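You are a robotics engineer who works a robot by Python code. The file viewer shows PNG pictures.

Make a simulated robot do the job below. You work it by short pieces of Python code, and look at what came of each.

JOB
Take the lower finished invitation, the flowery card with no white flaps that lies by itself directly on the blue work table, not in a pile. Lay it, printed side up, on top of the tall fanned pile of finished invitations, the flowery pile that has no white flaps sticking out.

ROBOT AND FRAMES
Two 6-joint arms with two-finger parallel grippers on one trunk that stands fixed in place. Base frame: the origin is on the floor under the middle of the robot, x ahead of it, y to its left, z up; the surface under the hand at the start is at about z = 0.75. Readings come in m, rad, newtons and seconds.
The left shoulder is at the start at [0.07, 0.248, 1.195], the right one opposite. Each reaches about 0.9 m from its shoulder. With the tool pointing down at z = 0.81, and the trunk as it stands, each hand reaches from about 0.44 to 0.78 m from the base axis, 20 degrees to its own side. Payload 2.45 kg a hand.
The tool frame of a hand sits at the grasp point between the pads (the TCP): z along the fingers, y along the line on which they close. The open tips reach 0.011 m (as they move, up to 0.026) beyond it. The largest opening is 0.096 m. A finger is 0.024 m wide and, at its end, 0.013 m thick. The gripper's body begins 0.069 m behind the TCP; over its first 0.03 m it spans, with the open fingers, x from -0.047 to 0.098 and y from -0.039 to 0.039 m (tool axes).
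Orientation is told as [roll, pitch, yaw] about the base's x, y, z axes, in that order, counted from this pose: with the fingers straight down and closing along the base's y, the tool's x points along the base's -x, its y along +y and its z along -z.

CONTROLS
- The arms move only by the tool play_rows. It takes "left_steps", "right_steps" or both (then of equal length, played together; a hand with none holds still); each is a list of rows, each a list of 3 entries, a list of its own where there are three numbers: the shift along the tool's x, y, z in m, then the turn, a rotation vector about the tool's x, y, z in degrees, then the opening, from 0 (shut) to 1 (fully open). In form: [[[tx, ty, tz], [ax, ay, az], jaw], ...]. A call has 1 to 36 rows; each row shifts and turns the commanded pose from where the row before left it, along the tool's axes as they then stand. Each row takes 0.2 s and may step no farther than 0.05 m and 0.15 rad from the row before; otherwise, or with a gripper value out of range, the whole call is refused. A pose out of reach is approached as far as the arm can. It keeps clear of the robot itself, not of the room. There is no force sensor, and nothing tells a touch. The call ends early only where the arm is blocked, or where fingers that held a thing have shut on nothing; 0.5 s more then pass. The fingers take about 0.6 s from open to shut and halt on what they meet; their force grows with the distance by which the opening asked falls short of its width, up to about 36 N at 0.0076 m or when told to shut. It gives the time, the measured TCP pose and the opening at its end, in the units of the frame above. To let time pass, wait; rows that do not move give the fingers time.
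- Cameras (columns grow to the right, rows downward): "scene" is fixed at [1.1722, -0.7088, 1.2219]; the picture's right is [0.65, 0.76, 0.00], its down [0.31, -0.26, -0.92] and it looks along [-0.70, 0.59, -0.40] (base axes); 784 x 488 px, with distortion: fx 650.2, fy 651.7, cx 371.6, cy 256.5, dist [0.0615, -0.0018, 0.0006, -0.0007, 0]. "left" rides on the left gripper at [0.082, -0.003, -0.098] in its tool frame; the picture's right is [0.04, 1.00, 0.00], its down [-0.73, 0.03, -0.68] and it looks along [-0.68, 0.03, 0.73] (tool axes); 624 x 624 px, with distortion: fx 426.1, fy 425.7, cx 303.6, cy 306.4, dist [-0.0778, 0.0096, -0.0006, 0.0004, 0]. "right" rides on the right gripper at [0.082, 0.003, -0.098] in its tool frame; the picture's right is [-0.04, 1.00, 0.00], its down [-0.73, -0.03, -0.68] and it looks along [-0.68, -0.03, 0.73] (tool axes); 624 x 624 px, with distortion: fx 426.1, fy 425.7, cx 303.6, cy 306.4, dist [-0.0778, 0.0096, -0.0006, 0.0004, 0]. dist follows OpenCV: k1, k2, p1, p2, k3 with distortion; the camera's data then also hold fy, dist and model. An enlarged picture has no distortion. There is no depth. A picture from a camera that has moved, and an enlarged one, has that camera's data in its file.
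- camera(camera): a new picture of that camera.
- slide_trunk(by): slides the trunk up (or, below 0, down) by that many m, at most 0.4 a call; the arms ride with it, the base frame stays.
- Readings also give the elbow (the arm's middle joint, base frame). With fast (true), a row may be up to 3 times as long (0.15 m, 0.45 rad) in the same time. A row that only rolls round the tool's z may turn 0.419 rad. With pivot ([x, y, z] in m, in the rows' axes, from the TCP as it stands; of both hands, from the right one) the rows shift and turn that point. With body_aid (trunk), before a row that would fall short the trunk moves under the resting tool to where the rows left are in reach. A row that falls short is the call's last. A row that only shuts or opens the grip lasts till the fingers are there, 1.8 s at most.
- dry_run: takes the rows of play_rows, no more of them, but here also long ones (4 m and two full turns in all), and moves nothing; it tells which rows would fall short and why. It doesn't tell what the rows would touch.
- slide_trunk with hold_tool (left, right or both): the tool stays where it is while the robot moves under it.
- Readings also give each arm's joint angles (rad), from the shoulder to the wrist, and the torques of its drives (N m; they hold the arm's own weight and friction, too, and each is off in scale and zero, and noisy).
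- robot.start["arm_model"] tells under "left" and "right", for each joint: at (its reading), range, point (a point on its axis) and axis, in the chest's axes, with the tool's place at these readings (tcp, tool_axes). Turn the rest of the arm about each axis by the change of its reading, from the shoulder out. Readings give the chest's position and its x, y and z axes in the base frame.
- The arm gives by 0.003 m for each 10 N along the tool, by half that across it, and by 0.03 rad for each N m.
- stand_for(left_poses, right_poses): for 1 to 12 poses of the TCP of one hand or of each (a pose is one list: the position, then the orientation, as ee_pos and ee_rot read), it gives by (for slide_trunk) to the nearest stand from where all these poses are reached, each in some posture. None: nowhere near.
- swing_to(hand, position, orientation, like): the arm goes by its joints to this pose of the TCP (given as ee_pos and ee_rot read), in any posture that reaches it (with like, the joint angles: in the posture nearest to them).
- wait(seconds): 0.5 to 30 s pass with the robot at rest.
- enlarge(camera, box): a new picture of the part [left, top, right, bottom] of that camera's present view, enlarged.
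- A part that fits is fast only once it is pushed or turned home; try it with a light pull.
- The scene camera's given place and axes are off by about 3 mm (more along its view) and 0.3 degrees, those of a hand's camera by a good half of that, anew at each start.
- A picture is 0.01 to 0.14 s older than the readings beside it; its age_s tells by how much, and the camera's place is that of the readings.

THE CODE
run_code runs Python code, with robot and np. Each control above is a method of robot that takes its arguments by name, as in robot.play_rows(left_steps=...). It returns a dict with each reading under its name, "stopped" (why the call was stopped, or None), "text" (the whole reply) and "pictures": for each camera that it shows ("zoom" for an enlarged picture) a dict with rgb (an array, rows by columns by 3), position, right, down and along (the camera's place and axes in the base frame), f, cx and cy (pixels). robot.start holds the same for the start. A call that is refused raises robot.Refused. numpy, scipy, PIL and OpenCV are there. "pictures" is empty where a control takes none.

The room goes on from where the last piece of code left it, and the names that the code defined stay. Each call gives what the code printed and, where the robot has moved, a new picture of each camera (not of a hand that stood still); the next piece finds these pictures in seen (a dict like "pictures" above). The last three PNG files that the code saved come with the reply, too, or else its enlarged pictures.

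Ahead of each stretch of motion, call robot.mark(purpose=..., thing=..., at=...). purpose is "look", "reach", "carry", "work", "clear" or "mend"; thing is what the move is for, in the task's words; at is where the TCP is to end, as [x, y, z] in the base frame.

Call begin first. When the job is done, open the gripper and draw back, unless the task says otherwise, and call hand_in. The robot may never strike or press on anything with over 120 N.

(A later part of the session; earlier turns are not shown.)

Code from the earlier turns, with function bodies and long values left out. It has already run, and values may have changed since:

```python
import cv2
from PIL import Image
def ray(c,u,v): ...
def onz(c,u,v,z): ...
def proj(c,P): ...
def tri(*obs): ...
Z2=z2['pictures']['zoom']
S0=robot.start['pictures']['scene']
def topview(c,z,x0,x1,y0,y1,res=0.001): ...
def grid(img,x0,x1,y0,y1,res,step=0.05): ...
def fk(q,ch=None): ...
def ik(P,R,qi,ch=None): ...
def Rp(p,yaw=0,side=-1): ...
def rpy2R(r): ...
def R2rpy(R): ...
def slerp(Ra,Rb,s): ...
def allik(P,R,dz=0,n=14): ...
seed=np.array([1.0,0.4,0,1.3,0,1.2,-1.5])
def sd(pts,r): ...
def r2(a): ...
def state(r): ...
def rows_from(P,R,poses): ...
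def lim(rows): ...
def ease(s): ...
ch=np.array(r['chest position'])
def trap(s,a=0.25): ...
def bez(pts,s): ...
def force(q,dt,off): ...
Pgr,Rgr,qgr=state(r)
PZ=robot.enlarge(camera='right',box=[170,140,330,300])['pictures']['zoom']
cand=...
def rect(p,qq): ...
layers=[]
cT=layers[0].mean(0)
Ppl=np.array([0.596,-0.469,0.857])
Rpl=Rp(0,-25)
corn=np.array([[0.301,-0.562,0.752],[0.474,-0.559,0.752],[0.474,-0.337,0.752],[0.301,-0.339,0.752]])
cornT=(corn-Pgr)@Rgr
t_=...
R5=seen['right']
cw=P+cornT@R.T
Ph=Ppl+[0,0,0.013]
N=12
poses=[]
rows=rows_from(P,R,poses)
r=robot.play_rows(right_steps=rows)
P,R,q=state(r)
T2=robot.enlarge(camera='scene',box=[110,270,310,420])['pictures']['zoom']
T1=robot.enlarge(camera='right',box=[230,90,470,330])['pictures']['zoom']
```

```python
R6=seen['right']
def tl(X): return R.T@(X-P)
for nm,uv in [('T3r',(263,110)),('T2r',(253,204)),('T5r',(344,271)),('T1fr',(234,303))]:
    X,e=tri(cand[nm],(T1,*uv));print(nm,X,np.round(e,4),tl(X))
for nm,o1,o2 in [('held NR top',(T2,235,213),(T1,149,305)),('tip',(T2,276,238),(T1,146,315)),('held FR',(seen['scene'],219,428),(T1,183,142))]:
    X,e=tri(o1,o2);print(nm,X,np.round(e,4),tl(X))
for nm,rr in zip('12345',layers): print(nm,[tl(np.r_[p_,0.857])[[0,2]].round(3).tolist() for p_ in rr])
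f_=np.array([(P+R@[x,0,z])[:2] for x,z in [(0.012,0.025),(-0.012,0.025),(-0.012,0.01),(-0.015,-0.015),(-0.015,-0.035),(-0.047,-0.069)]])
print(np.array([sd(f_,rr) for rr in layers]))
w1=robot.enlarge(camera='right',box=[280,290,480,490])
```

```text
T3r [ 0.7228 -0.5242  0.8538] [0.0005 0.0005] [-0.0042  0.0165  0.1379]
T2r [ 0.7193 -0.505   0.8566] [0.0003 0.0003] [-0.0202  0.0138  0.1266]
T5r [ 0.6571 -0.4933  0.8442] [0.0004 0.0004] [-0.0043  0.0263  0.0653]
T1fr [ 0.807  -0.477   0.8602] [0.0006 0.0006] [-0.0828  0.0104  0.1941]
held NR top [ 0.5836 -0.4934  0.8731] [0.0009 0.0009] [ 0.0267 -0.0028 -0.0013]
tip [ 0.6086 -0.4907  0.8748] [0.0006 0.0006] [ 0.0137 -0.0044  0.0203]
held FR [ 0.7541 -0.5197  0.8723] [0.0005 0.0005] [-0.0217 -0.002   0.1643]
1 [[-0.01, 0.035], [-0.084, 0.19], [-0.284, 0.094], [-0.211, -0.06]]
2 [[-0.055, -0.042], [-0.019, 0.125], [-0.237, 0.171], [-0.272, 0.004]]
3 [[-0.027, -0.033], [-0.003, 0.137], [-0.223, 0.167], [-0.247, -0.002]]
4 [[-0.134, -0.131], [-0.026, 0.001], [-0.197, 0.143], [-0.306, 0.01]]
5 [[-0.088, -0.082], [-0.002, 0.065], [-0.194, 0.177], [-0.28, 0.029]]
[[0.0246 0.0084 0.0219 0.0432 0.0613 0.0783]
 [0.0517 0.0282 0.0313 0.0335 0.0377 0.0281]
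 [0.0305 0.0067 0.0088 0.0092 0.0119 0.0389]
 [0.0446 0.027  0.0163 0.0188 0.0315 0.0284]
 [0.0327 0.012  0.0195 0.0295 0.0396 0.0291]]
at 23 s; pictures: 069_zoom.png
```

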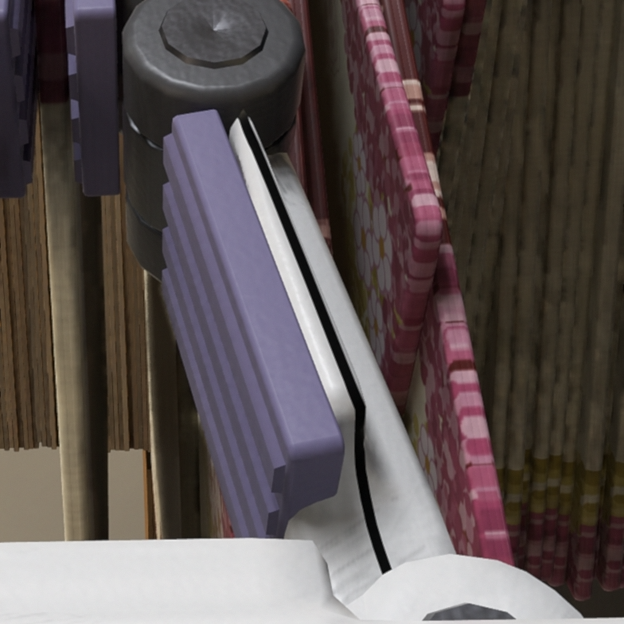

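```python
X1,e1=tri((PZ,487/2,865/2),(R6,414,362));print(X1,e1,tl(X1))
X2=onz(R6,435,470,X1[2]-0.006);print(X2,tl(X2))
X3=onz(T1,324,145,X1[2]);print(X3,tl(X3))
P,R,q=state(r)
Pd=P+0.007*Rpl[:,2]-0.002*Rpl[:,0]+[0,0,-0.0100]
if tl(X1)[0]<-0.02 or tl(X1)[1]>0.036:
    robot.mark(purpose='carry',thing='the lower finished invitation, onto the tall fanned pile',at=[float(x) for x in Pd])
    poses=[(bez([P,Pd+[0,0,0.006],Pd],s),slerp(R,Rpl,s),0.0) for s in (0.35,0.7,0.92,1)]
    r=robot.play_rows(right_steps=rows_from(P,R,poses));print(r['text'])
    P,R,q=state(r);print(P-Pd)
    T2=robot.enlarge(camera='scene',box=[130,270,490,488])['pictures']['zoom']
    T1=robot.enlarge(camera='right',box=[240,110,380,250])['pictures']['zoom']
    T3=robot.enlarge(camera='right',box=[250,340,380,470])['pictures']['zoom']
```

```text
[ 0.602  -0.4406  0.8342] [np.float64(0.0004710754599836123), np.float64(0.000471075459983666)] [-0.0286  0.0364 -0.0069]
[ 0.5904 -0.4054  0.8282] [-0.0556  0.0426 -0.0324]
[ 0.789  -0.52    0.8342] [-0.0361  0.0361  0.1961]
time_s: 23.7
left_ee_pos: [0.6798, 0.2479, 1.1689]
left_ee_rot: [0.001, 0.001, 0.001]
left_gripper_width: 0.096
left_joint angles: [2.147, 0.0, 0.0, 1.192, 0.002, -0.953, 0.0]
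left_joint torques: [26.66, -1.44, 0.73, -6.73, -0.28, -0.17, -0.02]
left_elbow: [0.4003, 0.2446, 1.5324]
right_ee_pos: [0.6036, -0.471, 0.8596]
right_ee_rot: [-1.575, -0.002, 1.134]
right_gripper_width: 0.0031
right_joint angles: [1.126, 0.253, 0.0, 1.126, 0.209, 1.545, -1.464]
right_joint torques: [17.26, 2.78, -0.31, 0.63, 1.03, 1.39, 0.13]
right_elbow: [0.3858, -0.3418, 1.1693]
right joints allow a turn about the tool's z of: [4.363, -1.396]
trunk travel left (down, up): [-0.839, 0.001]
chest position: [0.0062, -0.0012, 1.355]
chest axes: [[1.0, 0.0, -0.0046], [0.0, 1.0, 0.0007], [0.0046, -0.0007, 1.0]]
[ 0.0003 -0.0002 -0.0009]
at 24 s; pictures: scene, right, 071_zoom.png, 072_zoom.png, 073_zoom.png
```

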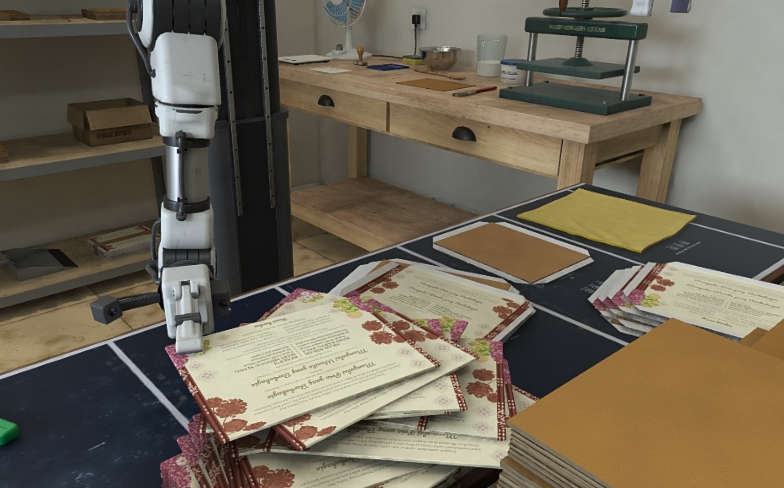

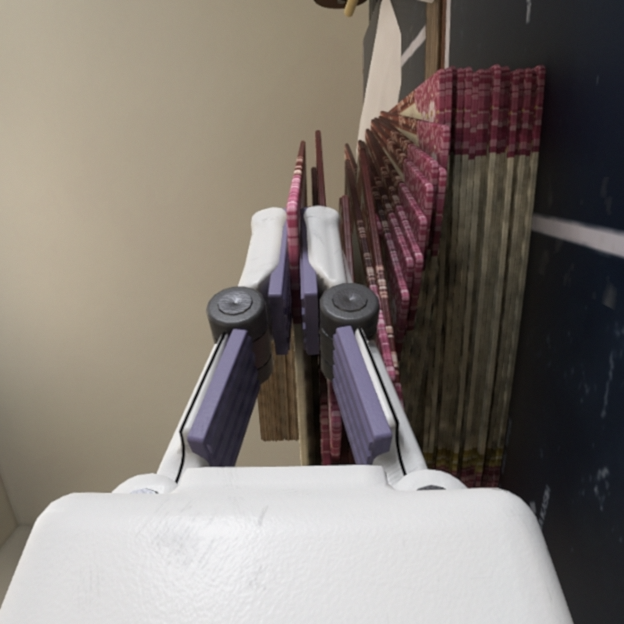

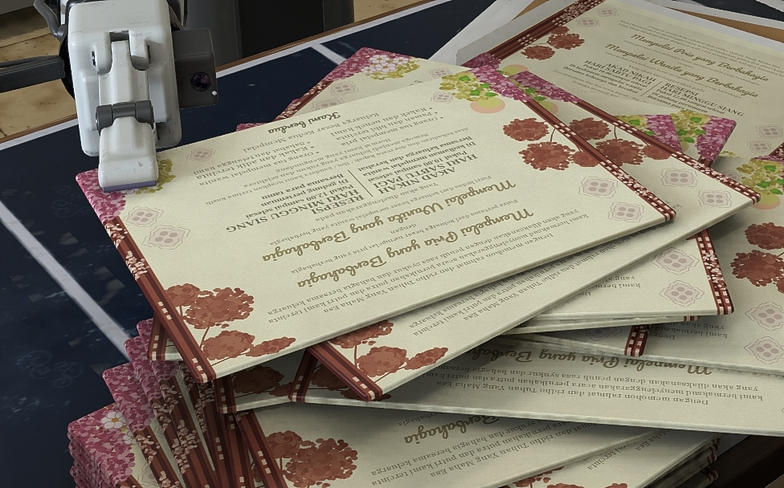

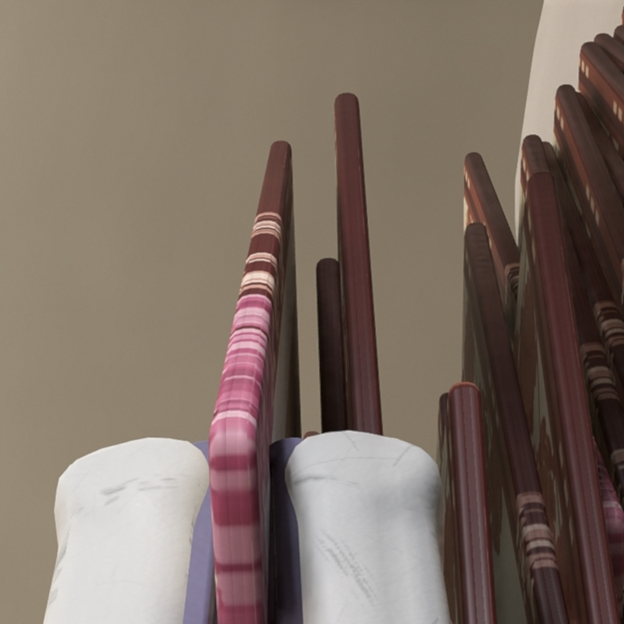

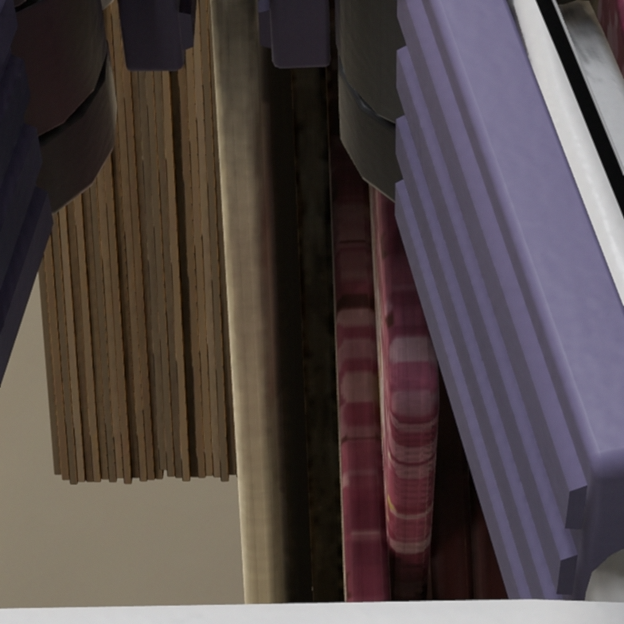

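```python
P,R,q=state(r);Sb=seen['scene']
back=-Rpl[:,2];side=Rpl[:,0]
Pend=P+0.115*back+0.015*side+[0,0,0.045]
robot.mark(purpose='clear',thing='the invitation laid on the tall fanned pile',at=[float(x) for x in Pend])
poses=[(P,R,0.17)]
N=9
for k in range(1,N+1):
    s=trap(k/N,0.35);u=np.clip((s-0.45)/0.55,0,1)
    poses.append((P+s*(0.115*back+0.015*side)+[0,0,0.045*u*u],R,0.17 if k<=5 else 0.17+0.83*(k-5)/4))
r=robot.play_rows(right_steps=rows_from(P,R,poses));print(r['text'])
T2=robot.enlarge(camera='scene',box=[130,270,490,488])['pictures']['zoom']
T1=robot.enlarge(camera='right',box=[270,90,490,310])['pictures']['zoom']
Sn=robot.camera(camera='scene')['pictures']['scene']
Image.fromarray(T2['rgb']).save('a.png');Image.fromarray(T1['rgb']).save('b.png')
Image.fromarray(np.vstack([cv2.absdiff(Sn['rgb'],S0['rgb']),cv2.absdiff(Sn['rgb'],Sb['rgb'])])).save('diff.png')
```

```text
time_s: 26.4
left_ee_pos: [0.6799, 0.2481, 1.1688]
left_ee_rot: [0.001, 0.001, 0.001]
left_gripper_width: 0.096
left_joint angles: [2.145, 0.0, 0.0, 1.189, 0.002, -0.955, 0.0]
left_joint torques: [26.49, -1.54, 0.84, -6.64, -0.25, 0.0, 0.03]
left_elbow: [0.4003, 0.2446, 1.5324]
right_ee_pos: [0.4926, -0.4357, 0.9045]
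right_ee_rot: [-1.572, 0.004, 1.135]
right_gripper_width: 0.0961
right_joint angles: [1.227, 0.265, 0.0, 1.653, 0.202, 1.963, -1.405]
right_joint torques: [14.26, 2.64, 0.54, 3.89, 0.93, 1.34, 0.03]
right_elbow: [0.4004, -0.3474, 1.2009]
right joints allow a turn about the tool's z of: [4.363, -1.571]
trunk travel left (down, up): [-0.839, 0.001]
chest position: [0.0059, -0.001, 1.355]
chest axes: [[1.0, 0.0, -0.0044], [0.0, 1.0, 0.0005], [0.0044, -0.0005, 1.0]]
at 26 s; pictures: scene, right, a.png, b.png, diff.png
```

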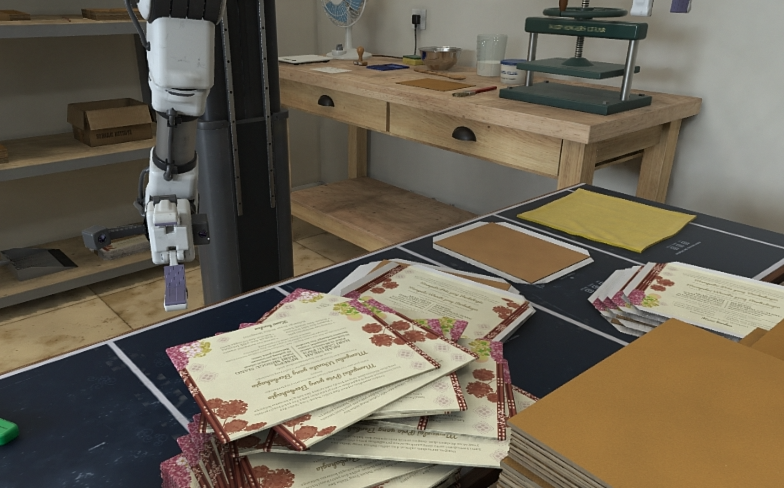

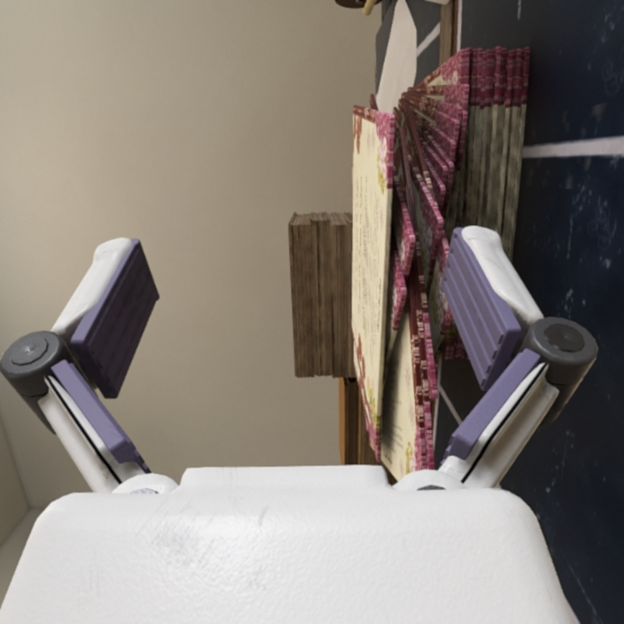

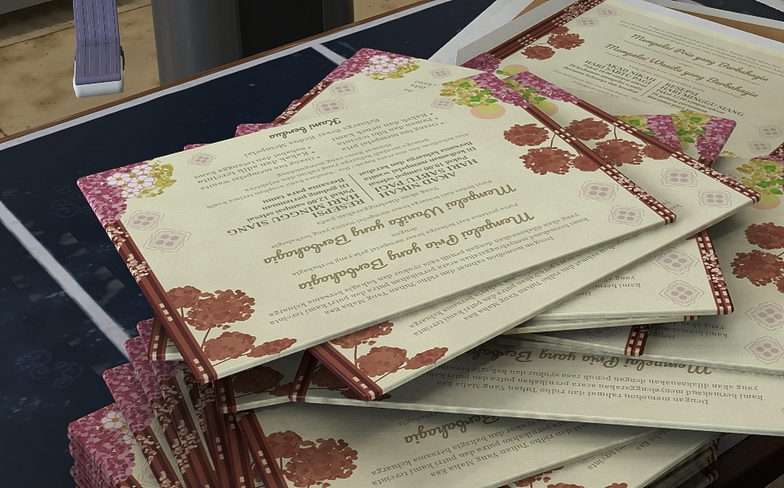

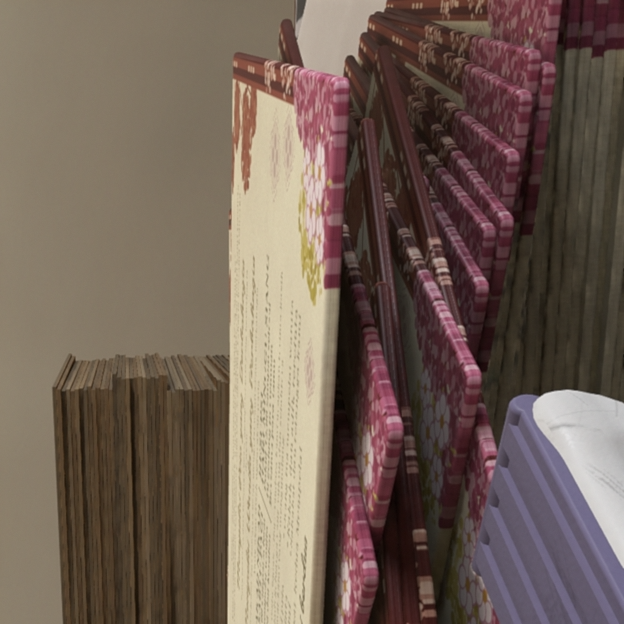

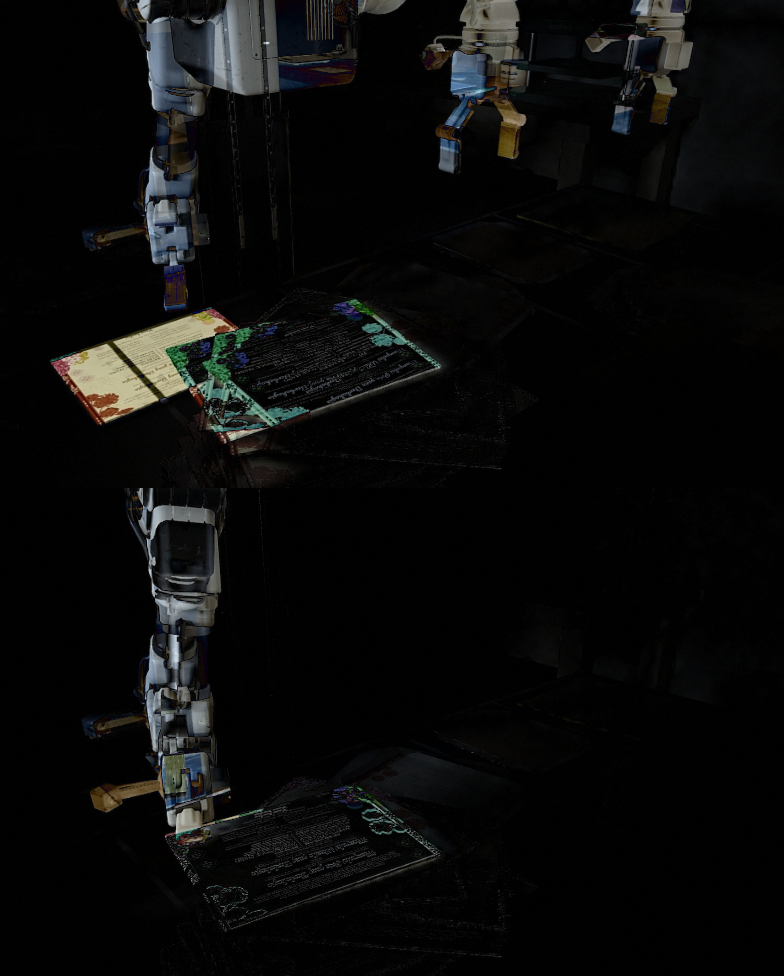

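```python
cs=np.array([onz(T2,*uv,0.862) for uv in [(77,178),(201,381),(677,215),(488,72)]]);old=onz(Z2,*(proj(Z2,np.r_[cT,0.857])),0.859)
print(cs,cs.mean(0),old,np.linalg.norm((cs.mean(0)-old)[:2]))
print(tri((T2,77,178),(T1,338,77)),tri((T2,201,381),(T1,233,54)))
```

```text
[[ 0.5907 -0.4934  0.862 ]
 [ 0.7598 -0.5201  0.862 ]
 [ 0.7979 -0.2991  0.862 ]
 [ 0.6328 -0.2759  0.862 ]] [ 0.6953 -0.3971  0.862 ] [ 0.7196 -0.3655  0.859 ] 0.039907120802263364
(array([ 0.5907, -0.4944,  0.8618]), [np.float64(0.0009470265825486607), np.float64(0.0009470265825486563)]) (array([ 0.7619, -0.5219,  0.8636]), [np.float64(0.0008974981958382605), np.float64(0.0008974981958382351)])
at 26 s; pictures: none, as the robot has not moved
```

Request:
hand_in()

```text
Handed in.
```

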